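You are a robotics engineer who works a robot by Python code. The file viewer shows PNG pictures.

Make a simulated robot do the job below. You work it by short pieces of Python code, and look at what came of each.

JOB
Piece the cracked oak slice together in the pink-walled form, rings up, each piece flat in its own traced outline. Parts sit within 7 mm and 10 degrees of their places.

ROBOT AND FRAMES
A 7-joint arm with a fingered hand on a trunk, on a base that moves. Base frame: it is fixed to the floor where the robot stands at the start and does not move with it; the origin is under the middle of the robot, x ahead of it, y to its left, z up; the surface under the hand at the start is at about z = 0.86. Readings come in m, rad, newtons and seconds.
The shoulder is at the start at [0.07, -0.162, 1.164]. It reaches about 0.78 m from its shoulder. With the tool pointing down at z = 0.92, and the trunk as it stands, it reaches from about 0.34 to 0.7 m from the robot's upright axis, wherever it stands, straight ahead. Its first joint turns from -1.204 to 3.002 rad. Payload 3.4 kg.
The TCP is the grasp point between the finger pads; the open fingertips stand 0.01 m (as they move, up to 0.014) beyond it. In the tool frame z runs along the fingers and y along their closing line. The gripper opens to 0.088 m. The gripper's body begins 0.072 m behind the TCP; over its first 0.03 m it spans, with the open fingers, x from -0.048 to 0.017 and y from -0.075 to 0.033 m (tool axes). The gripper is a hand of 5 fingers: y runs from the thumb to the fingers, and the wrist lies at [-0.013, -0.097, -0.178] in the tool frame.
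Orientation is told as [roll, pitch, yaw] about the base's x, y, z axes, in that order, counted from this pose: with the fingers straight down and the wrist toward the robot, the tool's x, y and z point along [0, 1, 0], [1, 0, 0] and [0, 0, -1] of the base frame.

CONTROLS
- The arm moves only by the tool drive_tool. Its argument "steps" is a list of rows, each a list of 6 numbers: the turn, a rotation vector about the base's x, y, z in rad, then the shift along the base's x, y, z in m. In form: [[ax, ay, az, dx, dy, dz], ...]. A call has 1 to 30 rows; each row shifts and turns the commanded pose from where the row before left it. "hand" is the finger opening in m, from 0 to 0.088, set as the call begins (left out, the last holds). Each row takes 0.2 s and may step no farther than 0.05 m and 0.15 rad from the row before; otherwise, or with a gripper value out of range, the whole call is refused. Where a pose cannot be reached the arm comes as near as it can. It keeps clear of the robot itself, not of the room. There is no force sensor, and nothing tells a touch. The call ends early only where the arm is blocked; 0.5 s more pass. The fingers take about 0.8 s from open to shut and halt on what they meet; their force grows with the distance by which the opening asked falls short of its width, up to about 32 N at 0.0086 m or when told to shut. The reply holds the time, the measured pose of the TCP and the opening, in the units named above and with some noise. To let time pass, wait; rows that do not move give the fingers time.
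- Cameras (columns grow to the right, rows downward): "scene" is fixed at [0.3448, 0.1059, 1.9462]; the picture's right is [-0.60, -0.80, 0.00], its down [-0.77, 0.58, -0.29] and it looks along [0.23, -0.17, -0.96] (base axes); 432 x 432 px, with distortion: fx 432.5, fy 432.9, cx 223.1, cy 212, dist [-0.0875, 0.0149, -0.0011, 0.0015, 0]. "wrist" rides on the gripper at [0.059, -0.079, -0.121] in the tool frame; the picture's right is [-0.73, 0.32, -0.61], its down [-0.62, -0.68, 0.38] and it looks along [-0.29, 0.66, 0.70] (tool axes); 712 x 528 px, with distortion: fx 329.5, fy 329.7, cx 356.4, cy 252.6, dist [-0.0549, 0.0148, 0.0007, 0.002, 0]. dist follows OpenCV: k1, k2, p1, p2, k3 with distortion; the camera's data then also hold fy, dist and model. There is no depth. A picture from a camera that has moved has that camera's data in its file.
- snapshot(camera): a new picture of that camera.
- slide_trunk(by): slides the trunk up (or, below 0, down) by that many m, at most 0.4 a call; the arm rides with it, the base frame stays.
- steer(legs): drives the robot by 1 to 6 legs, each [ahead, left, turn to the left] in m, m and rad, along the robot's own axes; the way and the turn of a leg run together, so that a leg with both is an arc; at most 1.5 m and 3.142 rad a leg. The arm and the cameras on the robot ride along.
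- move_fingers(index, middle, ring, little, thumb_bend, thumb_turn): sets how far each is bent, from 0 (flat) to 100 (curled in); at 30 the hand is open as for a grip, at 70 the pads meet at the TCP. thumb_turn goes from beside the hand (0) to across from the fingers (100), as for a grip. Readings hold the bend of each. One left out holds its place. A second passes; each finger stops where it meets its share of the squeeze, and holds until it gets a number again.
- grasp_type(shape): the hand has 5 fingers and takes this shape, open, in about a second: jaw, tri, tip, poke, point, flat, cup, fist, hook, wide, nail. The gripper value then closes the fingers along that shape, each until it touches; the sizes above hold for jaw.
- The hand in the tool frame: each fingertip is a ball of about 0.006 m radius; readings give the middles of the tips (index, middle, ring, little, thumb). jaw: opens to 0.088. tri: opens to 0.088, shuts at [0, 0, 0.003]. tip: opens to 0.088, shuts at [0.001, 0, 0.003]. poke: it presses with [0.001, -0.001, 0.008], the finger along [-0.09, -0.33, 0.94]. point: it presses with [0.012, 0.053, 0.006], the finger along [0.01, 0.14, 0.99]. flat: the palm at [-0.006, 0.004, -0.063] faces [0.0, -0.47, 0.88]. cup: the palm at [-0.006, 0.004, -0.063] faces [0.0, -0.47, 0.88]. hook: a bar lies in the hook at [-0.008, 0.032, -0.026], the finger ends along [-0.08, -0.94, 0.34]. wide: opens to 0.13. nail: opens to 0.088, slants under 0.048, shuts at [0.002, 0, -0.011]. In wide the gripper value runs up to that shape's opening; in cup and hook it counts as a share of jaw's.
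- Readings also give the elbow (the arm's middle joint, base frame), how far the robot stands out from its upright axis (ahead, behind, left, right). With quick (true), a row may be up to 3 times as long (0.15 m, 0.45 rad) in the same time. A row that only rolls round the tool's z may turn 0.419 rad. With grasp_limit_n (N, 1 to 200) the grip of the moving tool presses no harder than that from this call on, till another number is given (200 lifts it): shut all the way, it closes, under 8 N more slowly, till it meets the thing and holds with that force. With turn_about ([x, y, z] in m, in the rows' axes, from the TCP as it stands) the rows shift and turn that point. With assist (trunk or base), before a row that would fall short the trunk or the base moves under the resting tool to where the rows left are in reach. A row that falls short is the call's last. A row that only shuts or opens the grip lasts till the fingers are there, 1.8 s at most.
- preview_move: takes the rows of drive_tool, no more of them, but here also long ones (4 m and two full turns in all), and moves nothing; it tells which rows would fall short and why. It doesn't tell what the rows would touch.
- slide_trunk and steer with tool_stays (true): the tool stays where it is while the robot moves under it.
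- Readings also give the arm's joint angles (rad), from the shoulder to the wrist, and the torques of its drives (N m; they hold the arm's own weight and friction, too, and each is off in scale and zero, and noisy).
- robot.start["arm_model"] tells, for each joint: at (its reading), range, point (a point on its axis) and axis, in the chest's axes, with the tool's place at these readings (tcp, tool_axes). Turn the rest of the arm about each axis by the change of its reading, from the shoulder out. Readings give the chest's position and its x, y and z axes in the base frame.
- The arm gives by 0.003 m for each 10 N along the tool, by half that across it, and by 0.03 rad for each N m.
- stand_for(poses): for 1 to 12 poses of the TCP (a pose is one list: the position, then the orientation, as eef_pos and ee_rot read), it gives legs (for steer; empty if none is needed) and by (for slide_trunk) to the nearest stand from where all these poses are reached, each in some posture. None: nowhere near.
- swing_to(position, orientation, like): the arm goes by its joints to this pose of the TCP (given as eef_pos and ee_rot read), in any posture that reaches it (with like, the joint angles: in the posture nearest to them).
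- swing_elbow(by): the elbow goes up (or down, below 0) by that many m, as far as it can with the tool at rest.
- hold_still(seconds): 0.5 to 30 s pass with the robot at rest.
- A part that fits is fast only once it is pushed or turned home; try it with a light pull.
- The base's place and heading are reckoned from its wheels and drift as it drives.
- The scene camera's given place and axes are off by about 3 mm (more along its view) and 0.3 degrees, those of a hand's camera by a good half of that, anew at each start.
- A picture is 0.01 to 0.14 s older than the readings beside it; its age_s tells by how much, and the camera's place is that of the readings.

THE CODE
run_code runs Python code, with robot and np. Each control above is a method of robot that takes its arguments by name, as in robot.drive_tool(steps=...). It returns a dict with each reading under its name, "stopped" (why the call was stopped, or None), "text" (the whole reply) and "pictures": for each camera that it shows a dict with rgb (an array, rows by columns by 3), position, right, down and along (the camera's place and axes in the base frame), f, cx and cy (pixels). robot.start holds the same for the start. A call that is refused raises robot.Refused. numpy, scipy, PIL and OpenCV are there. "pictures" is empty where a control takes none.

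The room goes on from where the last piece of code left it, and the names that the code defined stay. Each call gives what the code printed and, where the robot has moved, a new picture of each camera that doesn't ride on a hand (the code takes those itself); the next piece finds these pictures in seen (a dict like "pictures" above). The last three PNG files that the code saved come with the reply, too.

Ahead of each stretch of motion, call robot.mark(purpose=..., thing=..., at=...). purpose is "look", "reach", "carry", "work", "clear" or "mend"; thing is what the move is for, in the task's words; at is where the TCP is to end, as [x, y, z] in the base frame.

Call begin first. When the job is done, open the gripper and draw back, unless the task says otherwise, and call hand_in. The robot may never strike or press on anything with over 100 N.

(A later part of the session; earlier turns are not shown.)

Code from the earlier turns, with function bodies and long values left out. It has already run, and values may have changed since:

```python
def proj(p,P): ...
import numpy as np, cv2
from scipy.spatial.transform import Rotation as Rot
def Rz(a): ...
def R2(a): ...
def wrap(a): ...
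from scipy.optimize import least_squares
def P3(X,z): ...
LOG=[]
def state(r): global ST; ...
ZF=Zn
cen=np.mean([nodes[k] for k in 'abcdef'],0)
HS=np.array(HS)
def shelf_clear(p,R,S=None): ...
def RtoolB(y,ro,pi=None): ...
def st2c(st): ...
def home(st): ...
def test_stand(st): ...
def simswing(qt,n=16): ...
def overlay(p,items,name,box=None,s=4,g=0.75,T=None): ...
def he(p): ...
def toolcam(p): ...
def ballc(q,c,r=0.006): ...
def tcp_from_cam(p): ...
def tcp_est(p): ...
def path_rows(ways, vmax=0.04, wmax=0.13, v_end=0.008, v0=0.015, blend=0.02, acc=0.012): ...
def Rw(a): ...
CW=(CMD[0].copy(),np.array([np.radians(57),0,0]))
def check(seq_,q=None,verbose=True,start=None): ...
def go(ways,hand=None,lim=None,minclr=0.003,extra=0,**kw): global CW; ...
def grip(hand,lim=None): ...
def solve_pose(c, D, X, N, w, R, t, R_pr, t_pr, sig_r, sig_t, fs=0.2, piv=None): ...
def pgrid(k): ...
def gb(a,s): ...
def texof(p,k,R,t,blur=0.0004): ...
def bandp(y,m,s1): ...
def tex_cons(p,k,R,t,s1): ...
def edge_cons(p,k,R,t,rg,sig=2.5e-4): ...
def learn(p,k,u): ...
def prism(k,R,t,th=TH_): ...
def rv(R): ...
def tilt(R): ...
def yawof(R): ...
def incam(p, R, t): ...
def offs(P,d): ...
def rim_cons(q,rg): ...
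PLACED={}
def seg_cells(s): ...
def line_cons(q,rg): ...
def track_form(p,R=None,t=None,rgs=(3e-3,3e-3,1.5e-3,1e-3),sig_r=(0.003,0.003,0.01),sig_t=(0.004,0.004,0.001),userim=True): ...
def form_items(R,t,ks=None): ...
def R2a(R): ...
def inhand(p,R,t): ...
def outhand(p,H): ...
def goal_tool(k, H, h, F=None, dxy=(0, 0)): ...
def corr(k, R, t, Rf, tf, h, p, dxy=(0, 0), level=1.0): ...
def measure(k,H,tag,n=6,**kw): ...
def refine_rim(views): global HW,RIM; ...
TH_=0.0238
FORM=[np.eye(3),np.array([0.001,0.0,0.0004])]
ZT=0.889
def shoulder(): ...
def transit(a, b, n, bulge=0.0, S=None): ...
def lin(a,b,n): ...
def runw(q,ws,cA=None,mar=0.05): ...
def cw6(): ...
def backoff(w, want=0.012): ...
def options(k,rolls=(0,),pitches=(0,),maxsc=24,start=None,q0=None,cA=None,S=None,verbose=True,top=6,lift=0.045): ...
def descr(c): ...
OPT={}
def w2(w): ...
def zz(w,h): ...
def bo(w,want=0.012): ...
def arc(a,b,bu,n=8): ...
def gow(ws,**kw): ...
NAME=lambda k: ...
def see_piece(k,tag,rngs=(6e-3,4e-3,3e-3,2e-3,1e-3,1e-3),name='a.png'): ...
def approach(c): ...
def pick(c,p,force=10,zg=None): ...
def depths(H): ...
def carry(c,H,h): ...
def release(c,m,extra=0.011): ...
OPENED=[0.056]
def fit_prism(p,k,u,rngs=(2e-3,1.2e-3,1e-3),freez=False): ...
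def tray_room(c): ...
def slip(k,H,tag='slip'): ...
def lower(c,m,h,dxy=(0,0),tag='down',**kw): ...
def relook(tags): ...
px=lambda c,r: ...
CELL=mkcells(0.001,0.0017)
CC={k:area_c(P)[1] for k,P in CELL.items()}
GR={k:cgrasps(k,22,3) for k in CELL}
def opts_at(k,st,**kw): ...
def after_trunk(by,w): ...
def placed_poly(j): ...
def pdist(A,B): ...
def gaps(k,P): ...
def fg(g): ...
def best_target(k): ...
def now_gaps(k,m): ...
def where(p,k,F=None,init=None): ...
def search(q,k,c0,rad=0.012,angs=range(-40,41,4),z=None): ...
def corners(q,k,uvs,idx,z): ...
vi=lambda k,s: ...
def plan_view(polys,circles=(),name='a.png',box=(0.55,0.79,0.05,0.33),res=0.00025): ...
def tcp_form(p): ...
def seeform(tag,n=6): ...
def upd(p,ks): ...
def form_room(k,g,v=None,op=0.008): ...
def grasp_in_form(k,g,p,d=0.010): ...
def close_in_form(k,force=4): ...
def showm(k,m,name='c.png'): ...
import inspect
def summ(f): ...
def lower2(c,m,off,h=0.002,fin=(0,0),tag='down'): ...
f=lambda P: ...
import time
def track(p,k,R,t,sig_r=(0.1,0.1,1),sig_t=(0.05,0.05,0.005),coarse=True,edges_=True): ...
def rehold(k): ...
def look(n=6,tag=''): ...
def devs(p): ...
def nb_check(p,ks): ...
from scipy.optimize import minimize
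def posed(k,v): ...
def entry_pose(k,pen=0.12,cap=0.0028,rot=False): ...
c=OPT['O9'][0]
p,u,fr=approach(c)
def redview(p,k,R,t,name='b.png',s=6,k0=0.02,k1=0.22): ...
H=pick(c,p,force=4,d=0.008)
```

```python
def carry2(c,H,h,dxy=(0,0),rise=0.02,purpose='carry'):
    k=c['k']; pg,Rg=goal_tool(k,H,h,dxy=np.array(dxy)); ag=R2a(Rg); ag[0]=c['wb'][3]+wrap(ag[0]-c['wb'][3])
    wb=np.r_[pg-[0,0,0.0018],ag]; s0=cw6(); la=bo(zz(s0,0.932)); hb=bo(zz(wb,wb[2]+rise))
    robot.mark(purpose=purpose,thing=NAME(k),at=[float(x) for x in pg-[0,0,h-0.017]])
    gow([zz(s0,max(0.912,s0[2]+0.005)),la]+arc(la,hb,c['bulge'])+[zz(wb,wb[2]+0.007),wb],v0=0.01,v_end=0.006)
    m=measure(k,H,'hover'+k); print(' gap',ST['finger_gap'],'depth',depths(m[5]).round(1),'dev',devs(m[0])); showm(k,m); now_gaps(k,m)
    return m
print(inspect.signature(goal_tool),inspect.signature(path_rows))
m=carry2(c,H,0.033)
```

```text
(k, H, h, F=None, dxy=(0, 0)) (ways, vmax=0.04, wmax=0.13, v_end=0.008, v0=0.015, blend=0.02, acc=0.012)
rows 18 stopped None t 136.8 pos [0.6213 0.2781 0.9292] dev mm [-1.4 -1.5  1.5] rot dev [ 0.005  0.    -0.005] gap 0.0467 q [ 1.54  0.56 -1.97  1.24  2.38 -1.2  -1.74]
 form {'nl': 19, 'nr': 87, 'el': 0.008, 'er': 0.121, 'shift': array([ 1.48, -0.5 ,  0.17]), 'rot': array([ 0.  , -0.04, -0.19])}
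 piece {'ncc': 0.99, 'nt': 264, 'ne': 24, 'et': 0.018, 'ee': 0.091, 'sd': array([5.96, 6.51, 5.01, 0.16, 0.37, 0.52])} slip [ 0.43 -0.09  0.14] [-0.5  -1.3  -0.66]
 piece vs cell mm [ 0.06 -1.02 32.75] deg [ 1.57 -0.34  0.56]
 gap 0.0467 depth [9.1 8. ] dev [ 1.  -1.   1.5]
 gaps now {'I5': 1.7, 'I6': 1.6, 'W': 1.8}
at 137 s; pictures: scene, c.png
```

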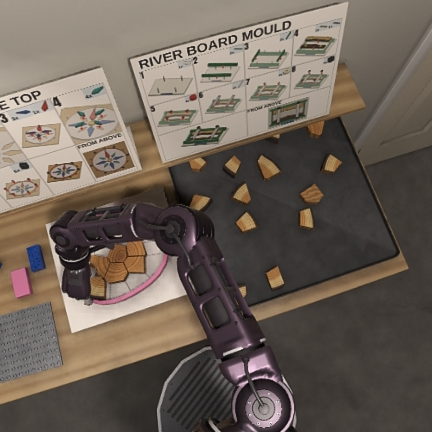

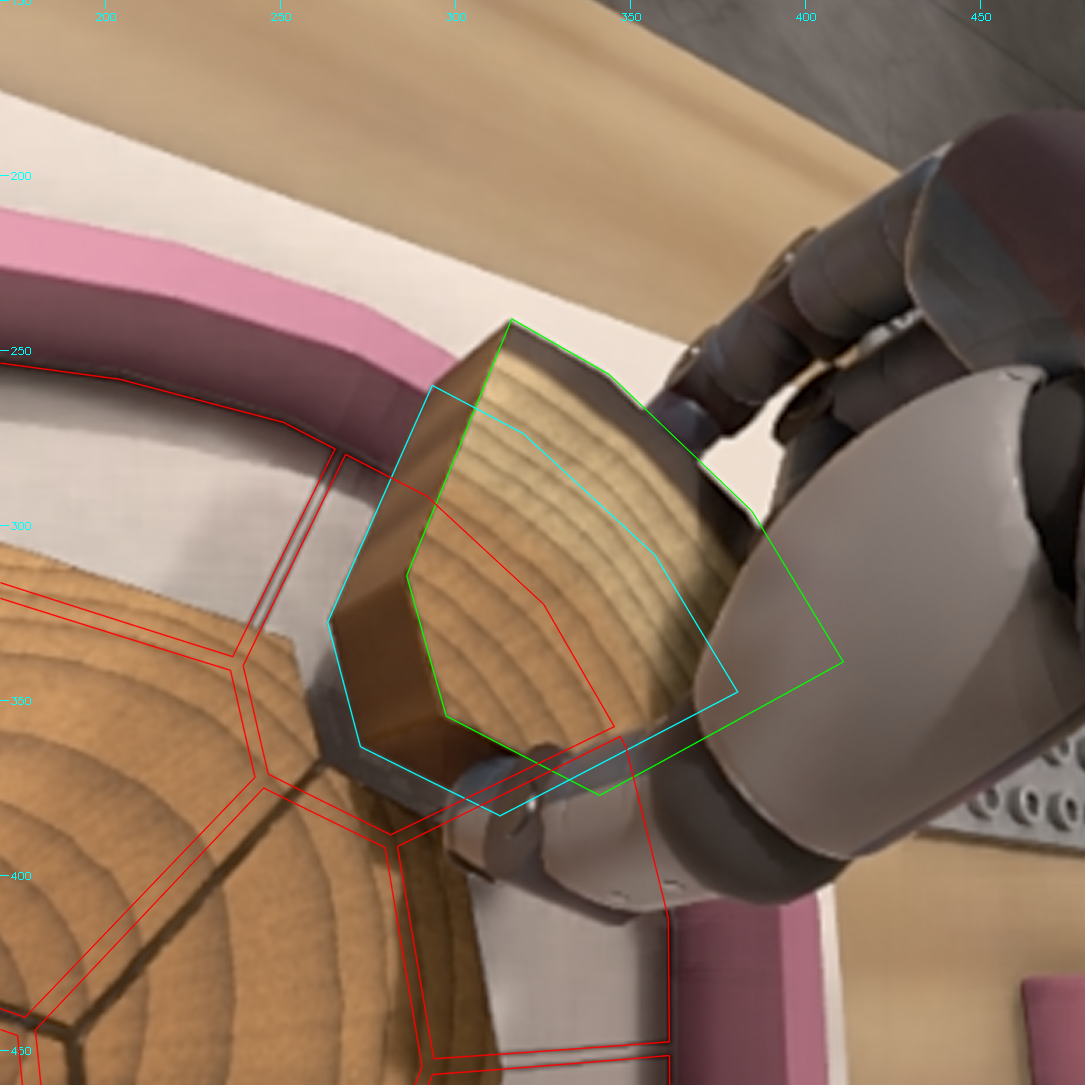

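```python
def _res(c0,D,X,N,R,t):
    o=R.T@(c0-t); d=D@R; lam=(X[:,2]-o[2])/d[:,2]; P=o+lam[:,None]*d
    return ((P[:,:2]-X[:,:2])*N).sum(1)*1e3
def masked(p,held):
    if held is None: return p
    k,R,t=held; V=np.r_[P3(CELL[k]-CC[k],0),P3(CELL[k]-CC[k],-TH_)]@R.T+t
    uv=np.asarray(proj(p,V))[:,:2]; mk=np.zeros(p['rgb'].shape[:2],np.uint8); cv2.fillConvexPoly(mk,cv2.convexHull(np.round(uv).astype(np.int32)),1)
    mk=cv2.dilate(mk,np.ones((5,5),np.uint8)); q={a:b for a,b in p.items()}; q['rgb']=p['rgb'].copy(); q['rgb'][mk>0]=90
    return q
def form_joint(p,Rf=None,tf=None,held=None,skip=(),sp=0.25,verbose=True):
    if Rf is None: Rf,tf,_=track_form(p)
    c0=np.array(p['position']); pm=masked(p,held)
    pri={k:np.r_[PLACED[k][1][:2],yawof(PLACED[k][0])] for k in PLACED if PLACED[k] is not None and k not in skip}
    cur={k:v.copy() for k,v in pri.items()}; R_pr=FORM[0]; Rc,tc=Rf.copy(),tf.copy(); cz=np.r_[cen,ZF]
    def pw(v,R,t): return R@Rz(v[2]), R@np.r_[v[:2],ZF+TH_]+t
    for s1,rg in [(0.001,0.002),(0.0007,0.0015),(0.00045,0.001),(0.00045,0.001)]:
        q=incam(p,Rc,tc); a=line_cons(q,rg); b=rim_cons(q,rg)
        Yp,X,N,w=[np.concatenate([x,y]) for x,y in zip(a,b)]; nl=len(a[3]); w=w*np.r_[np.full(nl,5.),np.full(len(w)-nl,2.5)]
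        Df=Yp@Rc.T+tc-c0; PC={}; inf={}
        for k in cur:
            Rk,tk=pw(cur[k],Rc,tc)
            if (tk-c0)@np.array(p['along'])<0.03: continue
            try: D1,X1,N1,w1,ncc=tex_cons(pm,k,Rk,tk,s1)
            except Exception: continue
            if len(w1)<40 or (ncc<0.75 and s1<0.0005): inf[k]=(round(ncc,2),len(w1)//2); continue
            e_=edge_cons(pm,k,Rk,tk,rg); inf[k]=(round(ncc,2),len(w1)//2)
            PC[k]=[np.concatenate([x,y]) for x,y in zip((D1,X1,N1,w1*0.5),e_)]
        ks=list(PC)
        def unp(x):
            dR=Rot.from_rotvec(x[:3]*1e-2).as_matrix(); return dR@Rc, dR@(tc-c0)+c0+x[3:6]*1e-3
        fs=max(0.2,rg*200)
        def rob(e): return e/(1+(e/fs)**2)**0.25 if False else np.sign(e)*fs*np.sqrt(np.log1p((e/fs)**2))
        def f(x):
            R,t=unp(x); r=[w*rob(_res(c0,Df,X,N,R,t))]
            for i,k in enumerate(ks):
                v=cur[k]+x[6+3*i:9+3*i]*[1e-3,1e-3,1e-2]; D1,X1,N1,w1=PC[k]
                r.append(w1*rob(_res(c0,D1,X1,N1,*pw(v,R,t))))
                d=(v-pri[k])/[sp*1e-3,sp*1e-3,sp*0.025]; r.append(1.5*np.sign(d)*2*np.sqrt(np.log1p((d/2)**2)))
            r.append(Rot.from_matrix(R@R_pr.T).as_rotvec()/[0.003,0.003,0.01]); r.append(((R@cz+t)-(R_pr@cz+FORM[1]))/[0.004,0.004,0.002])
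            return np.concatenate(r)
        s=least_squares(f,np.zeros(6+3*len(ks)),method='lm',max_nfev=600); Rc,tc=unp(s.x)
        for i,k in enumerate(ks): cur[k]=cur[k]+s.x[6+3*i:9+3*i]*[1e-3,1e-3,1e-2]
    e=_res(c0,Df,X,N,Rc,tc)
    if verbose:
        print(' joint nl',nl,'nr',len(w)-nl,'med e %.2f'%np.median(np.abs(e)),'shift',((Rc@cz+tc-cz)*1e3).round(2),'rot',rv(Rc),'vs lines',((Rc@cz+tc-Rf@cz-tf)*1e3).round(2))
        print('  ',{k:(tuple(float(x) for x in ((cur[k]-pri[k])*[1e3,1e3,57.3]).round(1)),inf[k]) for k in ks},'unused',{k:inf[k] for k in inf if k not in ks and inf[k][1]>0})
    return Rc,tc,{k:cur[k] for k in ks},{k:inf[k] for k in ks}
def vs_cell(k,R,t,Rf,tf): print(' piece vs cell mm',((Rf.T@(t-tf)-np.r_[CC[k],ZF+TH_])*1e3).round(2),'deg',rv(Rf.T@R))
t0=time.time()
Rf,tf,cu,inf=form_joint(m[0],m[3],m[4],held=('O9',m[1],m[2])); vs_cell('O9',m[1],m[2],Rf,tf); print(time.time()-t0)
for p_ in LOG:
    if p_['tag'] in('openI3',): form_joint(p_,*p_['F'])
```

```text
joint nl 20 nr 87 med e 0.08 shift [ 1.69 -0.42  0.13] rot [-0.    0.17 -0.08] vs lines [ 0.2   0.07 -0.05]
   {'I5': ((0.1, -0.1, 0.1), (0.99, 285)), 'C': ((0.0, 0.1, -0.0), (0.99, 155)), 'I4': ((0.1, -0.2, -0.2), (0.99, 148)), 'I6': ((-0.0, 0.1, 0.1), (0.98, 286))} unused {}
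 piece vs cell mm [-0.18 -1.02 32.66] deg [ 1.58 -0.55  0.45]
3.3791844844818115
 joint nl 59 nr 250 med e 0.16 shift [1.68 0.64 0.79] rot [0.03 0.31 0.02] vs lines [ 0.03  0.04 -0.04]
   {'I5': ((0.1, -0.0, 0.1), (0.99, 285)), 'C': ((-0.0, 0.2, 0.1), (0.99, 177)), 'I4': ((0.0, -0.2, -0.3), (0.99, 233)), 'I6': ((0.0, 0.2, 0.1), (0.98, 305)), 'I3': ((-0.1, -0.1, 0.1), (0.99, 218))} unused {}
at 137 s; pictures: none, as the robot has not moved
```

```python
def upd_placed(cu,inf,al=0.5):
    for k,v in cu.items():
        if inf[k][1]<80 or inf[k][0]<0.85: continue
        o=np.r_[PLACED[k][1][:2],yawof(PLACED[k][0])]; d=v-o; big=np.hypot(d[0],d[1])>0.0006 or abs(d[2])>0.02
        if big: print('  !! moved',k,(d*[1e3,1e3,57.3]).round(1))
        n=o+d*(1.0 if big else al); PLACED[k]=(Rz(n[2]),np.r_[n[:2],ZF+TH_])
def measure(k,H,tag,n=6,**kw):
    p=look(n,tag); Rf,tf,fi=track_form(p)
    R,t,info=track(p,k,*outhand(p,H),**kw); H2=inhand(p,R,t)
    Rf,tf,cu,inf=form_joint(p,Rf,tf,held=(k,R,t),skip=(k,)); upd_placed(cu,inf)
    p['F']=(Rf,tf); p['placed']=list(PLACED); p['piece']=(k,R,t)
    print(' piece',{a:info[a] for a in('ncc','nt','ne','et','ee')},'slip',((H2[1]-H[1])*1e3).round(2),rv(H2[0]@H[0].T)); vs_cell(k,R,t,Rf,tf)
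    return (p,R,t,Rf,tf,H2)
def step(c,m,h,v=(0,0,0),tag='step',level=1.0,first=None):
    k=c['k']; pn,an=corr(k,m[1],m[2],m[3],m[4],h,m[0],np.array(v[:2]),level); w=np.r_[pn,an]; s0=cw6()
    print(' move mm',((w-s0)[:3]*1e3).round(1),'deg',np.degrees((w-s0)[3:]).round(1))
    gow(([zz(w,s0[2]-first)] if first is not None else [])+[w],v0=0.004,v_end=0.004,acc=0.003,blend=0.001)
    m=measure(k,m[5],tag+k,coarse=False); showm(k,m); now_gaps(k,m); print(' dev',devs(m[0]),'depth',depths(m[5]).round(1))
    return m
m=(m[0],m[1],m[2],Rf,tf,m[5]); upd_placed(cu,inf)
v=entry_pose('O9')
m=step(c,m,0.0288,v)
```

```text
entry O9 [ 0.1  -0.12 -0.01] {'I5': 2.0, 'I6': 1.9, 'W': 1.9}
 move mm [ 0.2  0.7 -3.9] deg [-0.4  1.5  0.7]
rows 3 stopped None t 137.8 pos [0.622  0.2801 0.925 ] dev mm [-1.  -0.2  1.3] rot dev [0.001 0.004 0.003] gap 0.0467 q [ 1.53  0.54 -1.98  1.21  2.37 -1.22 -1.73]
 joint nl 22 nr 87 med e 0.08 shift [ 0.41 -1.11  0.83] rot [-0.05  0.17 -0.03] vs lines [0.22 0.06 0.02]
   {'I5': ((0.1, -0.0, 0.1), (0.98, 285)), 'C': ((0.0, 0.0, -0.0), (0.99, 148)), 'I4': ((0.1, -0.1, -0.1), (0.99, 142)), 'I6': ((0.0, 0.1, 0.1), (0.99, 278))} unused {}
 piece {'ncc': 0.99, 'nt': 265, 'ne': 25, 'et': 0.017, 'ee': 0.073} slip [0.   0.01 0.02] [-0.02 -0.08 -0.01]
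 piece vs cell mm [-0.09  0.38 28.16] deg [-0.1   0.16  0.44]
 gaps now {'I5': 2.5, 'I6': 2.3, 'W': 1.1}
 dev [-0.5 -1.2  1.5] depth [9.1 7.9]
at 138 s; pictures: scene, c.png
```

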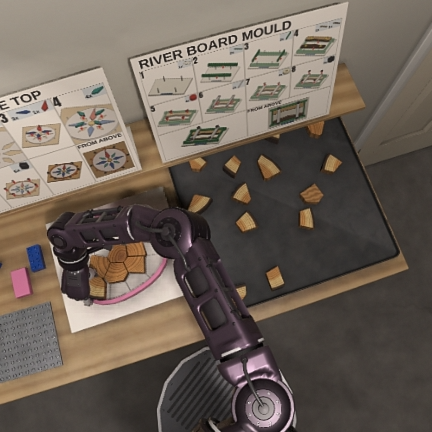

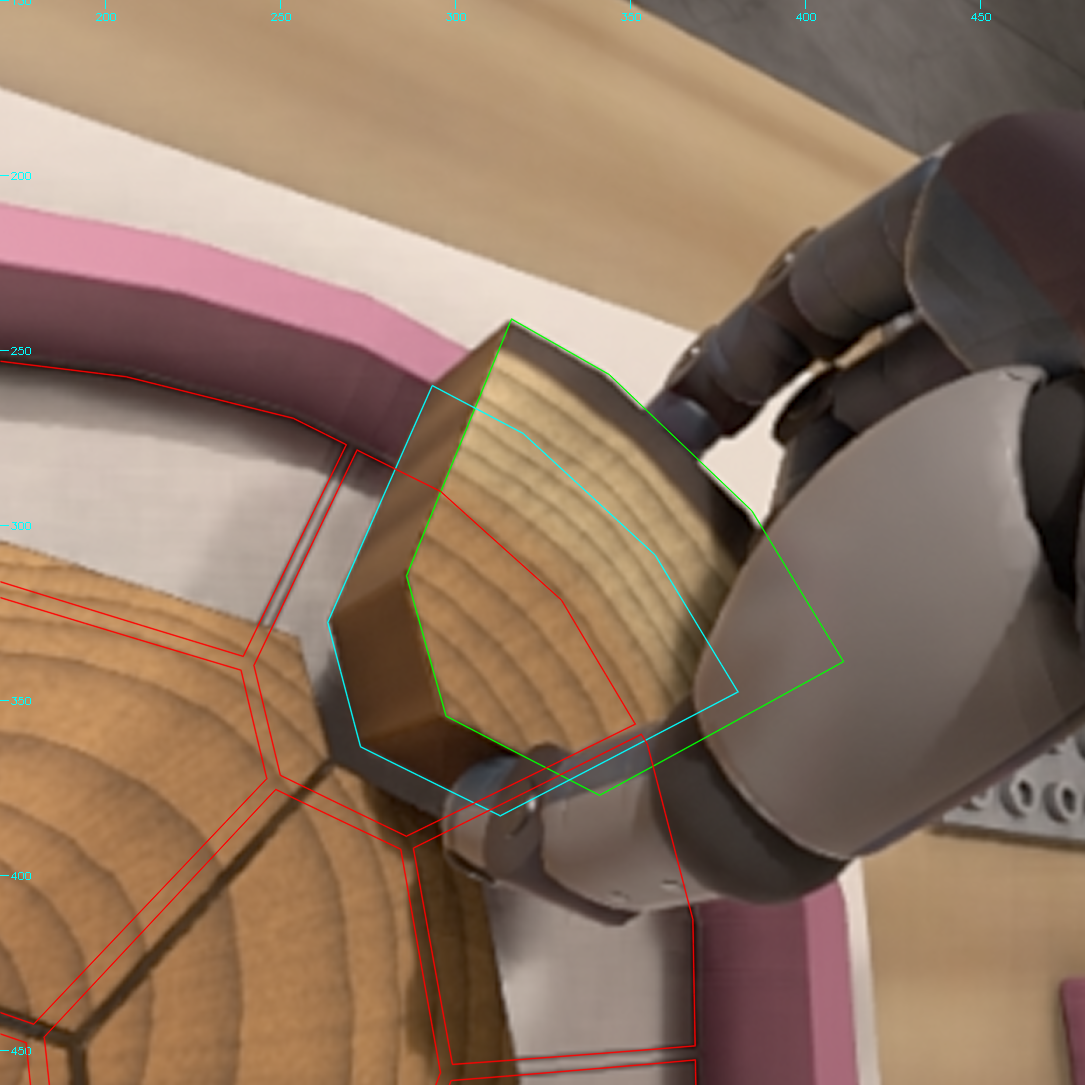

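```python
m=step(c,m,0.0195,v,first=0.0012)
```

```text
move mm [ 0.2 -0.5 -8.7] deg [-0.4 -0.2  0. ]
rows 3 stopped None t 139.0 pos [0.6236 0.2794 0.9175] dev mm [ 0.4 -0.4  2.4] rot dev [0.    0.008 0.002] gap 0.0438 q [ 1.51  0.53 -1.97  1.19  2.37 -1.21 -1.74]
 joint nl 20 nr 89 med e 0.11 shift [ 1.93 -0.44  0.54] rot [-0.08  0.16  0.01] vs lines [0.21 0.08 0.02]
   {'I5': ((0.0, -0.0, 0.1), (0.99, 281)), 'C': ((0.0, 0.0, -0.0), (0.99, 142)), 'I4': ((0.0, -0.1, -0.1), (0.99, 130)), 'I6': ((0.0, 0.0, 0.0), (0.98, 270))} unused {}
 piece {'ncc': 0.99, 'nt': 269, 'ne': 25, 'et': 0.016, 'ee': 0.062} slip [0.21 0.5  0.27] [1.11 0.24 1.84]
 piece vs cell mm [ 0.53  0.4  19.52] deg [-1.04 -0.5  -1.85]
 gaps now {'I5': 1.8, 'I6': 1.3, 'W': 1.6}
 dev [ 1.8 -0.2  1.4] depth [9.6 9.5]
at 139 s; pictures: scene, c.png
```

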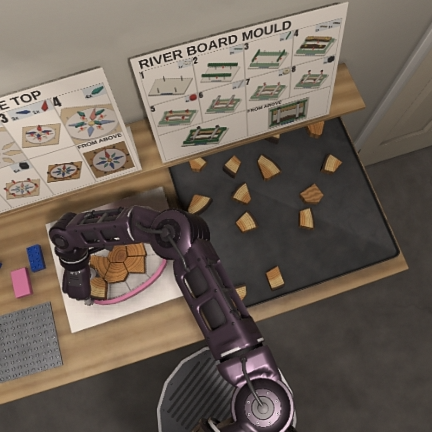

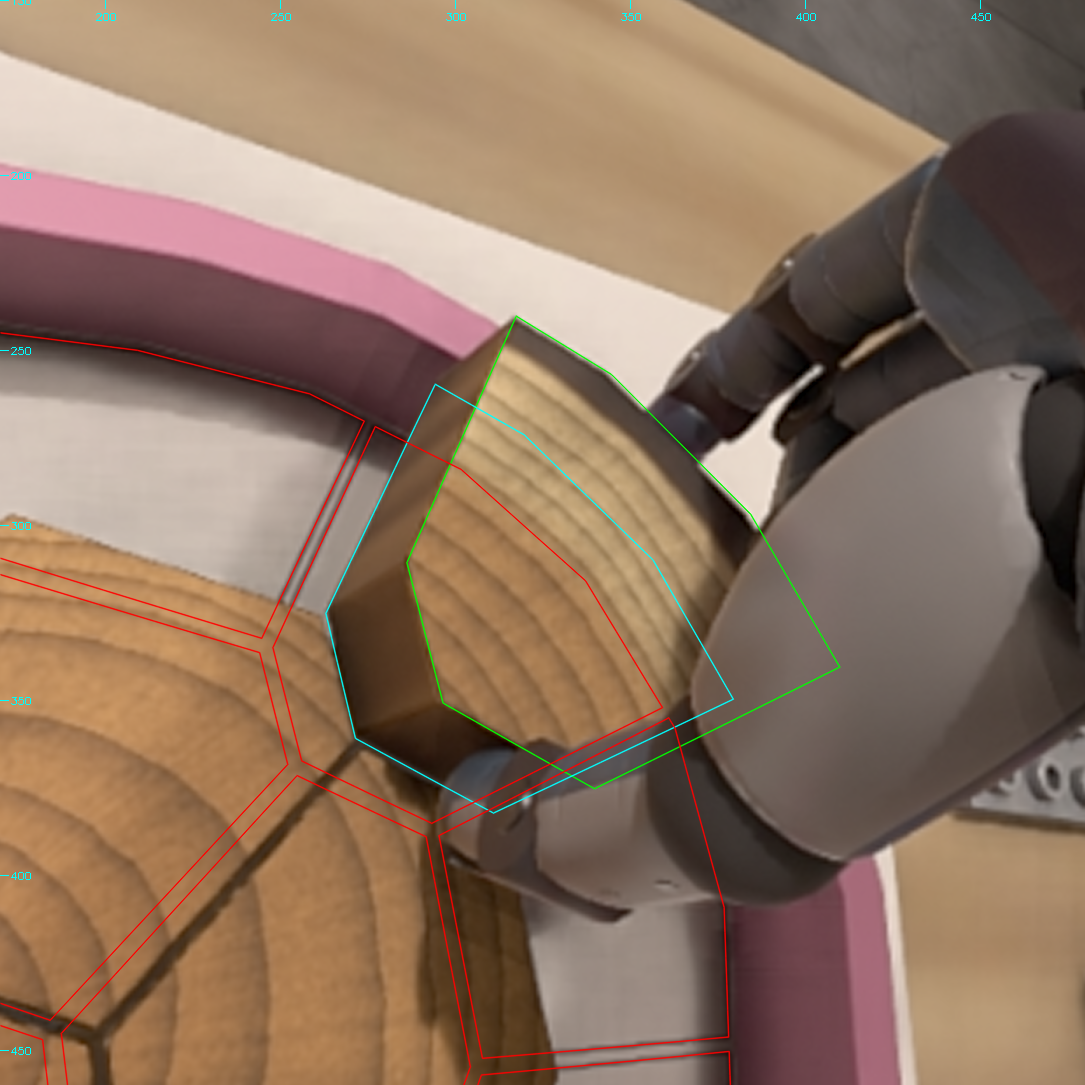

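```python
print(ST['fingertips'],ST['bend'])
m=step(c,m,0.0198,(0,0,0)); print(ST['fingertips'],ST['bend'])
```

```text
[[0.0001, 0.0262, 0.0044], [-0.007, -0.004, -0.0465], [-0.0207, -0.0041, -0.0529], [-0.0301, -0.006, -0.0573], [0.0005, -0.033, 0.004]] [51.0, 98.0, 100.0, 100.0, 48.0, 99.0]
 move mm [-0.7 -0.3  0.3] deg [ 1.8 -0.4 -1.1]
rows 3 stopped None t 140.0 pos [0.6227 0.2785 0.9159] dev mm [ 0.2 -1.   0.5] rot dev [-0.001  0.003 -0.   ] gap 0.0428 q [ 1.5   0.53 -1.96  1.18  2.37 -1.23 -1.78]
 joint nl 19 nr 87 med e 0.12 shift [1.49 1.54 0.77] rot [-0.01  0.16 -0.06] vs lines [ 0.19  0.05 -0.02]
   {'I5': ((0.0, -0.0, 0.0), (0.98, 281)), 'C': ((0.0, 0.0, -0.0), (0.99, 148)), 'I4': ((0.0, -0.1, -0.1), (0.99, 134)), 'I6': ((0.1, 0.0, 0.0), (0.98, 268))} unused {}
 piece {'ncc': 0.99, 'nt': 277, 'ne': 24, 'et': 0.016, 'ee': 0.055} slip [-0.3   0.02 -0.23] [ 0.65 -0.26 -0.87]
 piece vs cell mm [-0.12  0.22 19.59] deg [-0.24 -0.77  0.78]
 gaps now {'I5': 2.2, 'I6': 1.8, 'W': 1.2}
 dev [1.2 1.8 1.3] depth [9.4 8.9]
[[-0.0005, 0.0248, 0.0042], [-0.007, -0.004, -0.0465], [-0.0207, -0.0041, -0.0529], [-0.0301, -0.006, -0.0573], [0.0, -0.0335, 0.0028]] [51.0, 98.0, 100.0, 100.0, 50.0, 100.0]
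at 140 s; pictures: scene, c.png
```

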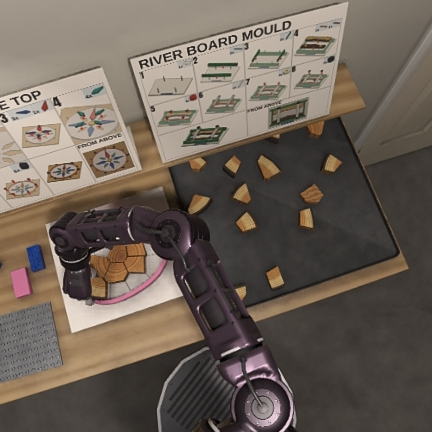

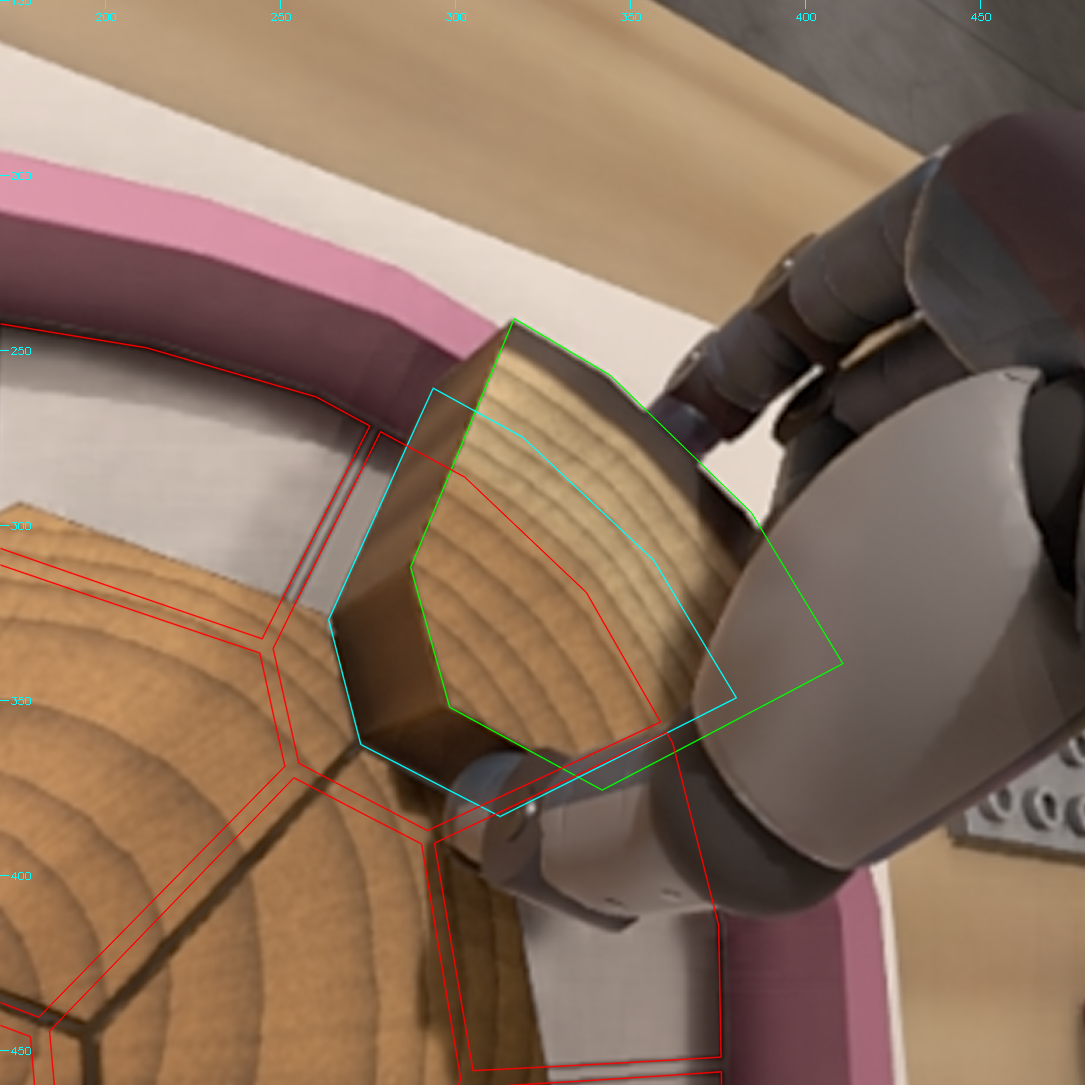

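```python
def settle(k,m,tag='open'):
    p=look(6,tag+k); PLACED[k]=None; Rf,tf,fi=track_form(p,m[3],m[4])
    Rf,tf,cu,inf=form_joint(p,Rf,tf,skip=(k,)); upd_placed(cu,inf); p['F']=(Rf,tf); p['placed']=list(PLACED)
    l=m[3].T@(m[2]-m[4]); l[2]=ZF+TH_
    R,t,info=track(p,k,Rf@Rz(yawof(m[3].T@m[1])),Rf@l+tf,sig_r=(0.03,0.03,1),sig_t=(0.05,0.05,0.002))
    print(' free fit',{a:info[a] for a in('ncc','nt','ne','et','ee')}); vs_cell(k,R,t,Rf,tf)
    R2_,t2,info=track(p,k,Rf@Rz(yawof(Rf.T@R)),t,sig_r=(0.002,0.002,1),sig_t=(0.05,0.05,0.002),coarse=False)
    l=Rf.T@(t2-tf); cl=Rf.T@(np.array(p['position'])-tf); l=cl+(l-cl)*(1+0.5*((ZF+TH_-cl[2])/(l[2]-cl[2])-1))
    PLACED[k]=(Rz(yawof(Rf.T@R2_)),np.r_[l[:2],ZF+TH_]); print(' lies at',((l[:2]-CC[k])*1e3).round(2),'deg %.2f'%np.degrees(yawof(PLACED[k][0])),fg(gaps(k,placed_poly(k))))
    overlay(p,prism(k,R,t)+form_items(Rf,tf),'d.png',box=(170,150,480,460),s=3.5,g=0.7)
    return p
def release(c,m,extra=0.011):
    k=c['k']; robot.mark(purpose='clear',thing=NAME(k),at=[float(x) for x in CW[0]+[0,0,0.035]])
    grip(c['w']+extra); OPENED[0]=c['w']+extra
    return settle(k,m)
p=release(c,m)
```

```text
grip t 141.4 None gap 0.059 index [-0.0009  0.0371  0.0033] thumb [ 0.0003 -0.0382  0.0028] bend [42.0, 93.0, 96.0, 98.0, 41.0, 100.0] pos [0.6229, 0.2784, 0.916]
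 joint nl 11 nr 112 med e 0.10 shift [1.47 1.51 0.72] rot [ 0.03  0.18 -0.08] vs lines [ 0.09 -0.01 -0.1 ]
   {'I5': ((0.0, -0.3, 0.1), (0.99, 285)), 'C': ((0.0, 0.0, -0.0), (0.99, 150)), 'I4': ((0.0, -0.0, -0.1), (0.99, 134)), 'I6': ((0.2, -0.0, 0.1), (0.98, 261))} unused {}
 free fit {'ncc': 0.99, 'nt': 332, 'ne': 40, 'et': 0.016, 'ee': 0.06}
 piece vs cell mm [0.16 1.35 0.03] deg [-0.06  0.08 -1.07]
 lies at [0.16 1.36] deg -1.13 {'I5': 3.4, 'I6': 2.8, 'W': 0.5}
at 141 s; pictures: scene, d.png
```

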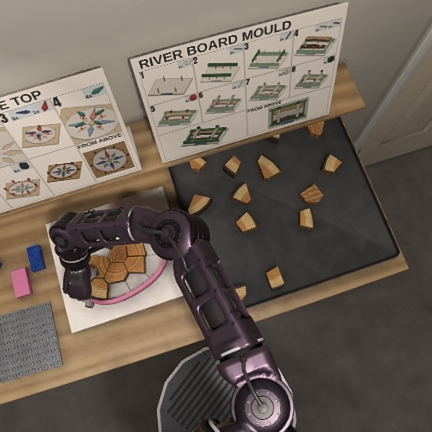

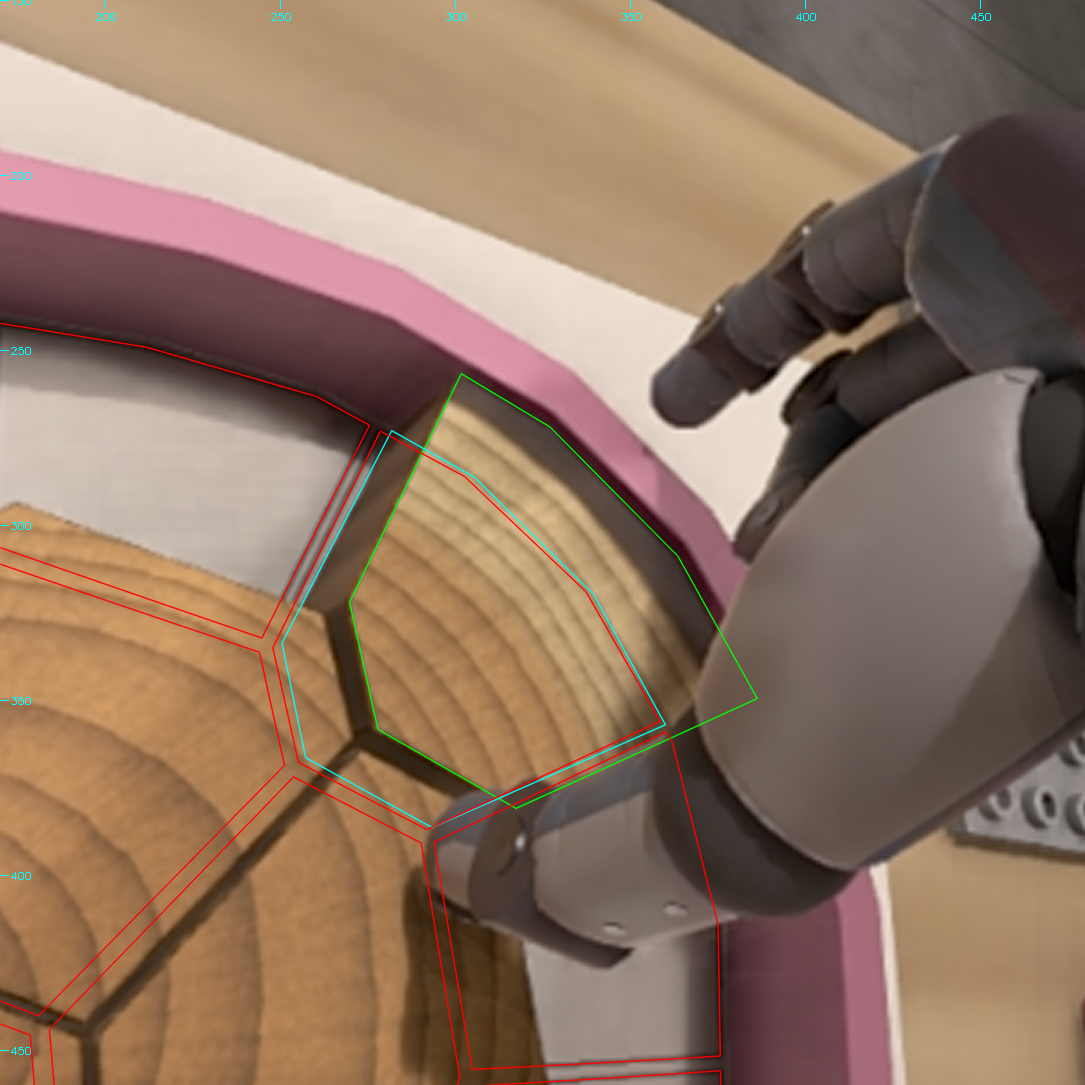

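```python
OPT['O5']=options('O5',rolls=(0,-8,8,-15,15),top=6)
for c_ in OPT['O5']:
    if c_['roll']==0 and c_['bulge']==1 and c_['a'] in (69,72,75,78,81): descr(c_)
for k in ['O8','O6','O4']:
    OPT[k]=options(k,top=3)
```

```text
O5  ok  pick   73 place  153 ro  -8 pi   0 bu 1 dev  1 sc  1 s  0 w 33 drop 0 clr   4 mar 0.05 trav  5.4 err   0   0 cost 12.0 ['O4', 'O6']
O5  ok  pick   52 place  132 ro   0 pi   0 bu 0 dev 19 sc 19 s  0 w 34 drop 0 clr   8 mar 0.11 trav  6.1 err   0   0 cost 26.8 ['O4', 'O6']
O5  ok  pick  -11 place   69 ro  15 pi   0 bu 1 dev  6 sc  6 s  0 w 49 drop 2 clr  41 mar 0.05 trav  8.2 err   0   1 cost 28.6 ['I3', 'W']
O5  BAD pick    1 place   81 ro   0 pi   0 bu 1 dev  7 sc 15 s -3 w 50 drop 2 clr  65 mar 0.05 trav  8.1 err   2   0 cost 134.6 ['I3', 'W']
O5  BAD pick   -2 place   78 ro   0 pi   0 bu 1 dev  4 sc 12 s -4 w 50 drop 2 clr  65 mar 0.05 trav  8.2 err   5   0 cost 134.8 ['I3', 'W']
O5  BAD pick   -5 place   75 ro   0 pi   0 bu 1 dev 12 sc 12 s  0 w 49 drop 2 clr  66 mar 0.05 trav  8.1 err  12   4 cost 142.2 ['I3', 'W']
O5  BAD pick   -8 place   72 ro   0 pi   0 bu 1 dev  9 sc  9 s  0 w 49 drop 2 clr  67 mar 0.05 trav  8.2 err  16   8 cost 143.0 ['I3', 'W']
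O5  BAD pick  -11 place   69 ro   0 pi   0 bu 1 dev  6 sc  6 s  0 w 49 drop 2 clr  67 mar 0.05 trav  8.2 err  20  11 cost 143.8 ['I3', 'W']
O8  ok  pick   56 place  -21 ro   0 pi   0 bu 1 dev  5 sc  5 s  0 w 36 drop 2 clr   5 mar 0.05 trav  8.9 err   0   0 cost 23.4 ['I5', 'W']
O6  ok  pick   28 place   51 ro   0 pi   0 bu 0 dev  8 sc 11 s -3 w 42 drop 2 clr  14 mar 0.15 trav  4.6 err   0   0 cost 22.7 ['I4', 'W']
O4  ok  pick   19 place  -78 ro   0 pi   0 bu 1 dev  3 sc 10 s -8 w 46 drop 2 clr  17 mar 0.05 trav  7.9 err   0   1 cost 27.6 ['I3', 'W']
at 141 s; pictures: none, as the robot has not moved
```

```python
for c_ in OPT['O5']:
    if c_['bulge']==1 and c_['a'] in (147,150,153,156) and c_['ok']: descr(c_)
g=[g for g in GR['O5'] if g['a']==153][0]
for ro in (0,-8,-15,-20):
    print(ro,[[round(float(np.ravel(shelf_clear(np.r_[g['mid'],z][None],RtoolB(*np.radians([[153],[ro],[pi]]))))[0])*1e3) for z in (0.897,0.928,0.945)] for pi in (-10,-5,0,5,10)])
summ(shelf_clear); print(np.round(HS,3) if not isinstance(HS,(list,tuple,dict)) else HS)
```

```text
O5  ok  pick   73 place  153 ro  -8 pi   0 bu 1 dev  1 sc  1 s  0 w 33 drop 0 clr   4 mar 0.05 trav  5.4 err   0   0 cost 12.0 ['O4', 'O6']
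O5  ok  pick   70 place  150 ro  -8 pi   0 bu 1 dev  1 sc  1 s  0 w 33 drop 0 clr   6 mar 0.05 trav  5.4 err   0   0 cost 12.6 ['O4', 'O6']
O5  ok  pick   70 place  150 ro -15 pi   0 bu 1 dev  1 sc  1 s  0 w 33 drop 0 clr   9 mar 0.09 trav  5.4 err   0   0 cost 13.6 ['O4', 'O6']
O5  ok  pick   73 place  153 ro -15 pi   0 bu 1 dev  1 sc  1 s  0 w 33 drop 0 clr   7 mar 0.05 trav  5.4 err   0   0 cost 14.0 ['O4', 'O6']
O5  ok  pick   67 place  147 ro  -8 pi   0 bu 1 dev  4 sc  4 s  0 w 33 drop 0 clr   8 mar 0.05 trav  5.3 err   0   0 cost 15.6 ['O4', 'O6']
O5  ok  pick   67 place  147 ro -15 pi   0 bu 1 dev  4 sc  4 s  0 w 33 drop 0 clr  12 mar 0.07 trav  5.5 err   0   0 cost 17.1 ['O4', 'O6']
O5  ok  pick   76 place  156 ro -15 pi   0 bu 1 dev  4 sc  4 s  0 w 33 drop 0 clr   4 mar 0.05 trav  5.4 err   0   0 cost 17.1 ['O4', 'O6']
0 [[-32, -24, -20], [-15, -7, -3], [2, 10, 15], [20, 28, 32], [38, 46, 50]]
-8 [[-29, -21, -16], [-12, -4, 1], [5, 14, 18], [23, 31, 36], [41, 49, 54]]
-15 [[-26, -18, -14], [-9, -1, 3], [8, 16, 20], [25, 33, 38], [43, 51, 55]]
-20 [[-24, -16, -12], [-8, 0, 4], [9, 17, 21], [26, 34, 38], [43, 52, 56]]
## shelf_clear S to L1 HS to L2 S ->S; p Ellipsis None None None sli2 tup3 [] np .einsum|self '...ij,kj->...ki' R, S None None sli2 None 3 sli2 tup2 [] call3 + ->X; X Ellipsis None 2 sli2 tup2 [] NV @ ->n, X; (Ellipsis, 2) [] ->z; 0.701 np .clip|self z 1.02 - 0 1 call3 0.26 * + n - ->dn; 0.997 z - ->dz; np .where|self dn 0 > dz 0 > & np .hypot|self dn, dz call2 np .maximum|self dn, dz call2 call3 ->d; d, S None None sli2 3 tup2 [] - .min|self -1 call1 return_value
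[[ 0.006  0.031  0.005  0.008]
 [ 0.007  0.037 -0.025  0.011]
 [ 0.007  0.03  -0.05   0.012]
 [ 0.007  0.005 -0.022  0.012]
 [ 0.007  0.023 -0.04   0.012]
 [ 0.007  0.023 -0.058  0.012]
 [ 0.007  0.019 -0.074  0.013]
 [ 0.007  0.005 -0.092  0.014]
 [ 0.007 -0.012 -0.11   0.014]
 [ 0.007 -0.03  -0.128  0.016]
 [ 0.007 -0.035 -0.09   0.013]
 [ 0.007 -0.06  -0.1    0.014]
 [-0.007  0.005 -0.022  0.012]
 [-0.007  0.023 -0.04   0.012]
 [-0.007  0.023 -0.058  0.012]
 [-0.007  0.019 -0.074  0.013]
 [-0.007  0.005 -0.092  0.014]
 [-0.007 -0.012 -0.11   0.014]
 [-0.007 -0.03  -0.128  0.016]
 [-0.007 -0.035 -0.09   0.013]
 [-0.007 -0.06  -0.1    0.014]
 [-0.022  0.005 -0.022  0.012]
 [-0.022  0.023 -0.04   0.012]
 [-0.022  0.023 -0.058  0.012]
 [-0.022  0.019 -0.074  0.013]
 [-0.022  0.005 -0.092  0.014]
 [-0.022 -0.012 -0.11   0.014]
 [-0.022 -0.03  -0.128  0.016]
 [-0.022 -0.035 -0.09   0.013]
 [-0.022 -0.06  -0.1    0.014]
 [-0.036  0.005 -0.022  0.012]
 [-0.036  0.023 -0.04   0.012]
 [-0.036  0.023 -0.058  0.012]
 [-0.036  0.019 -0.074  0.013]
 [-0.036  0.005 -0.092  0.014]
 [-0.036 -0.012 -0.11   0.014]
 [-0.036 -0.03  -0.128  0.016]
 [-0.036 -0.035 -0.09   0.013]
 [-0.036 -0.06  -0.1    0.014]
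 [ 0.    -0.032  0.005  0.008]
 [ 0.    -0.042 -0.025  0.011]
 [ 0.    -0.05  -0.06   0.018]
 [-0.013 -0.056 -0.124  0.038]
 [-0.013 -0.075 -0.148  0.045]
 [-0.013 -0.097 -0.178  0.058]
 [ 0.063 -0.087 -0.13   0.027]
 [ 0.035 -0.08  -0.135  0.02 ]]
at 141 s; pictures: none, as the robot has not moved
```

```python
OPT['O5']=options('O5',rolls=(0,-8),pitches=(3,),top=2,maxsc=5)
for c_ in OPT['O5'][:8]: descr(c_)
cs=[c_ for c_ in OPT['O5'] if c_['ok'] and c_['a']==150 and c_['clr']>0.012]
c=cs[0]; descr(c)
p,u,fr=approach(c); print(tray_room(c),devs(p)); redview(p,'O5',Rz(u[2]),np.r_[u[:2],ZT])
```

```text
O5  ok  pick   73 place  153 ro   0 pi   3 bu 1 dev  1 sc  1 s  0 w 33 drop 0 clr  12 mar 0.05 trav  5.4 err   0   0 cost 11.9 ['O4', 'O6']
O5  ok  pick   73 place  153 ro   0 pi   3 bu 1 dev  1 sc  1 s  0 w 33 drop 0 clr  12 mar 0.05 trav  5.4 err   0   0 cost 11.9 ['O4', 'O6']
O5  ok  pick   73 place  153 ro   0 pi   3 bu 0 dev  1 sc  1 s  0 w 33 drop 0 clr  12 mar 0.05 trav  5.9 err   0   0 cost 12.3 ['O4', 'O6']
O5  ok  pick   70 place  150 ro   0 pi   3 bu 1 dev  1 sc  1 s  0 w 33 drop 0 clr  12 mar 0.05 trav  5.3 err   0   0 cost 12.6 ['O4', 'O6']
O5  ok  pick   70 place  150 ro   0 pi   3 bu 0 dev  1 sc  1 s  0 w 33 drop 0 clr  12 mar 0.05 trav  5.9 err   0   0 cost 12.9 ['O4', 'O6']
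O5  ok  pick   73 place  153 ro  -8 pi   3 bu 1 dev  1 sc  1 s  0 w 33 drop 0 clr  15 mar 0.05 trav  5.3 err   0   0 cost 14.3 ['O4', 'O6']
O5  ok  pick   70 place  150 ro  -8 pi   3 bu 0 dev  1 sc  1 s  0 w 33 drop 0 clr  16 mar 0.08 trav  5.9 err   0   0 cost 14.4 ['O4', 'O6']
O5  ok  pick   73 place  153 ro  -8 pi   3 bu 0 dev  1 sc  1 s  0 w 33 drop 0 clr  15 mar 0.05 trav  5.9 err   0   0 cost 14.6 ['O4', 'O6']
O5  ok  pick   70 place  150 ro  -8 pi   3 bu 1 dev  1 sc  1 s  0 w 33 drop 0 clr  16 mar 0.06 trav  5.3 err   0   0 cost 14.7 ['O4', 'O6']
O5  ok  pick   70 place  150 ro   0 pi   3 bu 1 dev  1 sc  1 s  0 w 33 drop 0 clr  12 mar 0.05 trav  5.3 err   0   0 cost 12.6 ['O4', 'O6']
rows 15 stopped None t 144.9 pos [ 0.3796 -0.0898  0.9674] dev mm [-3.1 -1.4  2.4] rot dev [ 0.001  0.002 -0.   ] gap 0.059 q [ 1.6   2.32 -1.86  2.13  2.   -1.14 -1.32]
 prism [0.01 0.03] deg 0.04 grow -0.01 fit 0.68 0.10
seen O5 [ 0.3816 -0.087  -1.4045] moved mm [-1.   1.7] deg -0.4 fit 0.98 0.13 free z 0.8893 bark 0.4
(np.float64(0.03221544038478004), 'O2') [-1.8 -1.5  2.4]
at 145 s; pictures: scene, a.png, b.png
```

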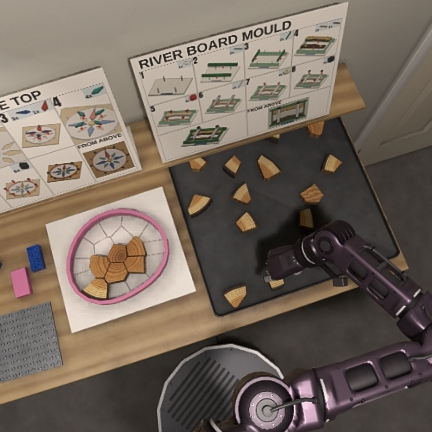

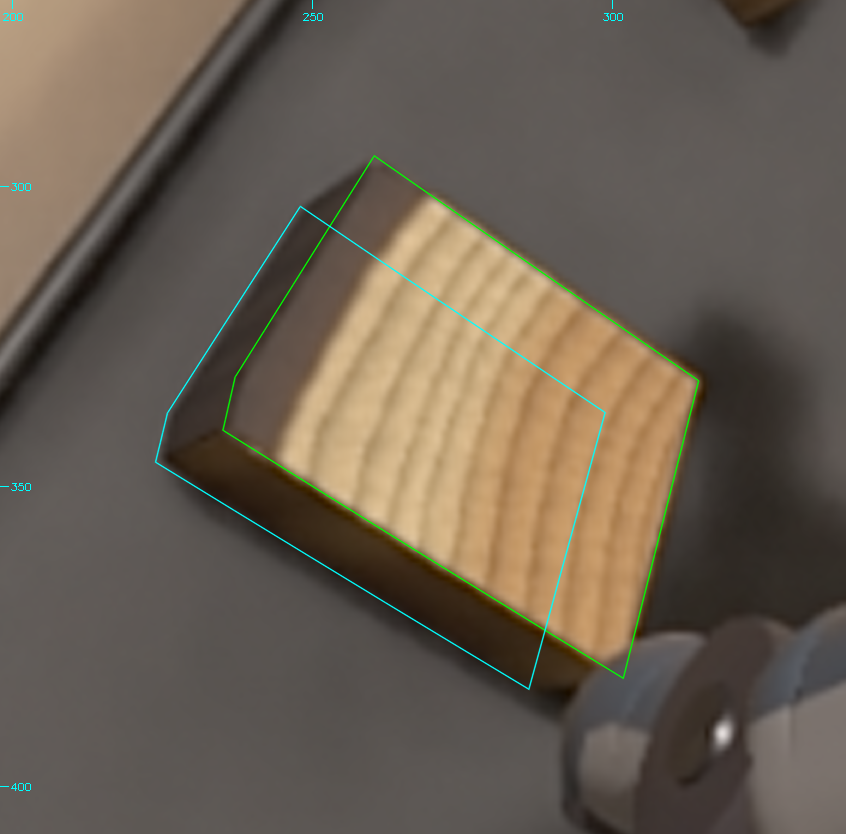

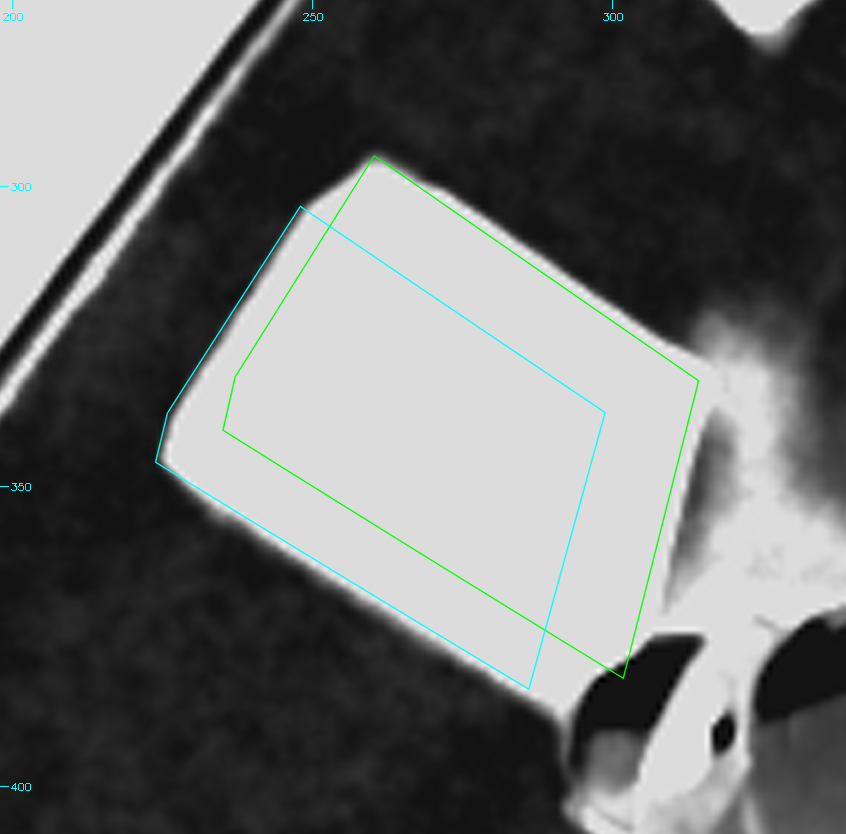

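```python
H=pick(c,p,force=4,d=0.009); print(devs(LOG[-1]))
```

```text
rows 5 stopped None t 147.2 pos [ 0.3839 -0.085   0.8811] dev mm [-0.8  0.3  1. ] rot dev [-0.001 -0.002 -0.001] gap 0.0482 q [ 1.69  2.23 -2.2   2.02  1.91 -0.93 -1.42]
grip t 148.7 None gap 0.0325 index [0.0011 0.0206 0.0037] thumb [ 0.0004 -0.0224  0.0021] bend [57.0, 95.0, 97.0, 98.0, 55.0, 100.0] pos [0.3841, -0.0847, 0.8809]
 held {'ncc': 0.99, 'nt': 167, 'ne': 32, 'et': 0.032, 'ee': 0.069, 'sd': array([6.42, 8.1 , 3.77, 0.28, 0.21, 0.44])} moved mm [ 0.7  3.  -0.7] deg 0.8 tilt [-0.12  0.63] depth mm [11.4  8. ]
[0.2 1.1 1.4]
at 149 s; pictures: scene, b.png
```

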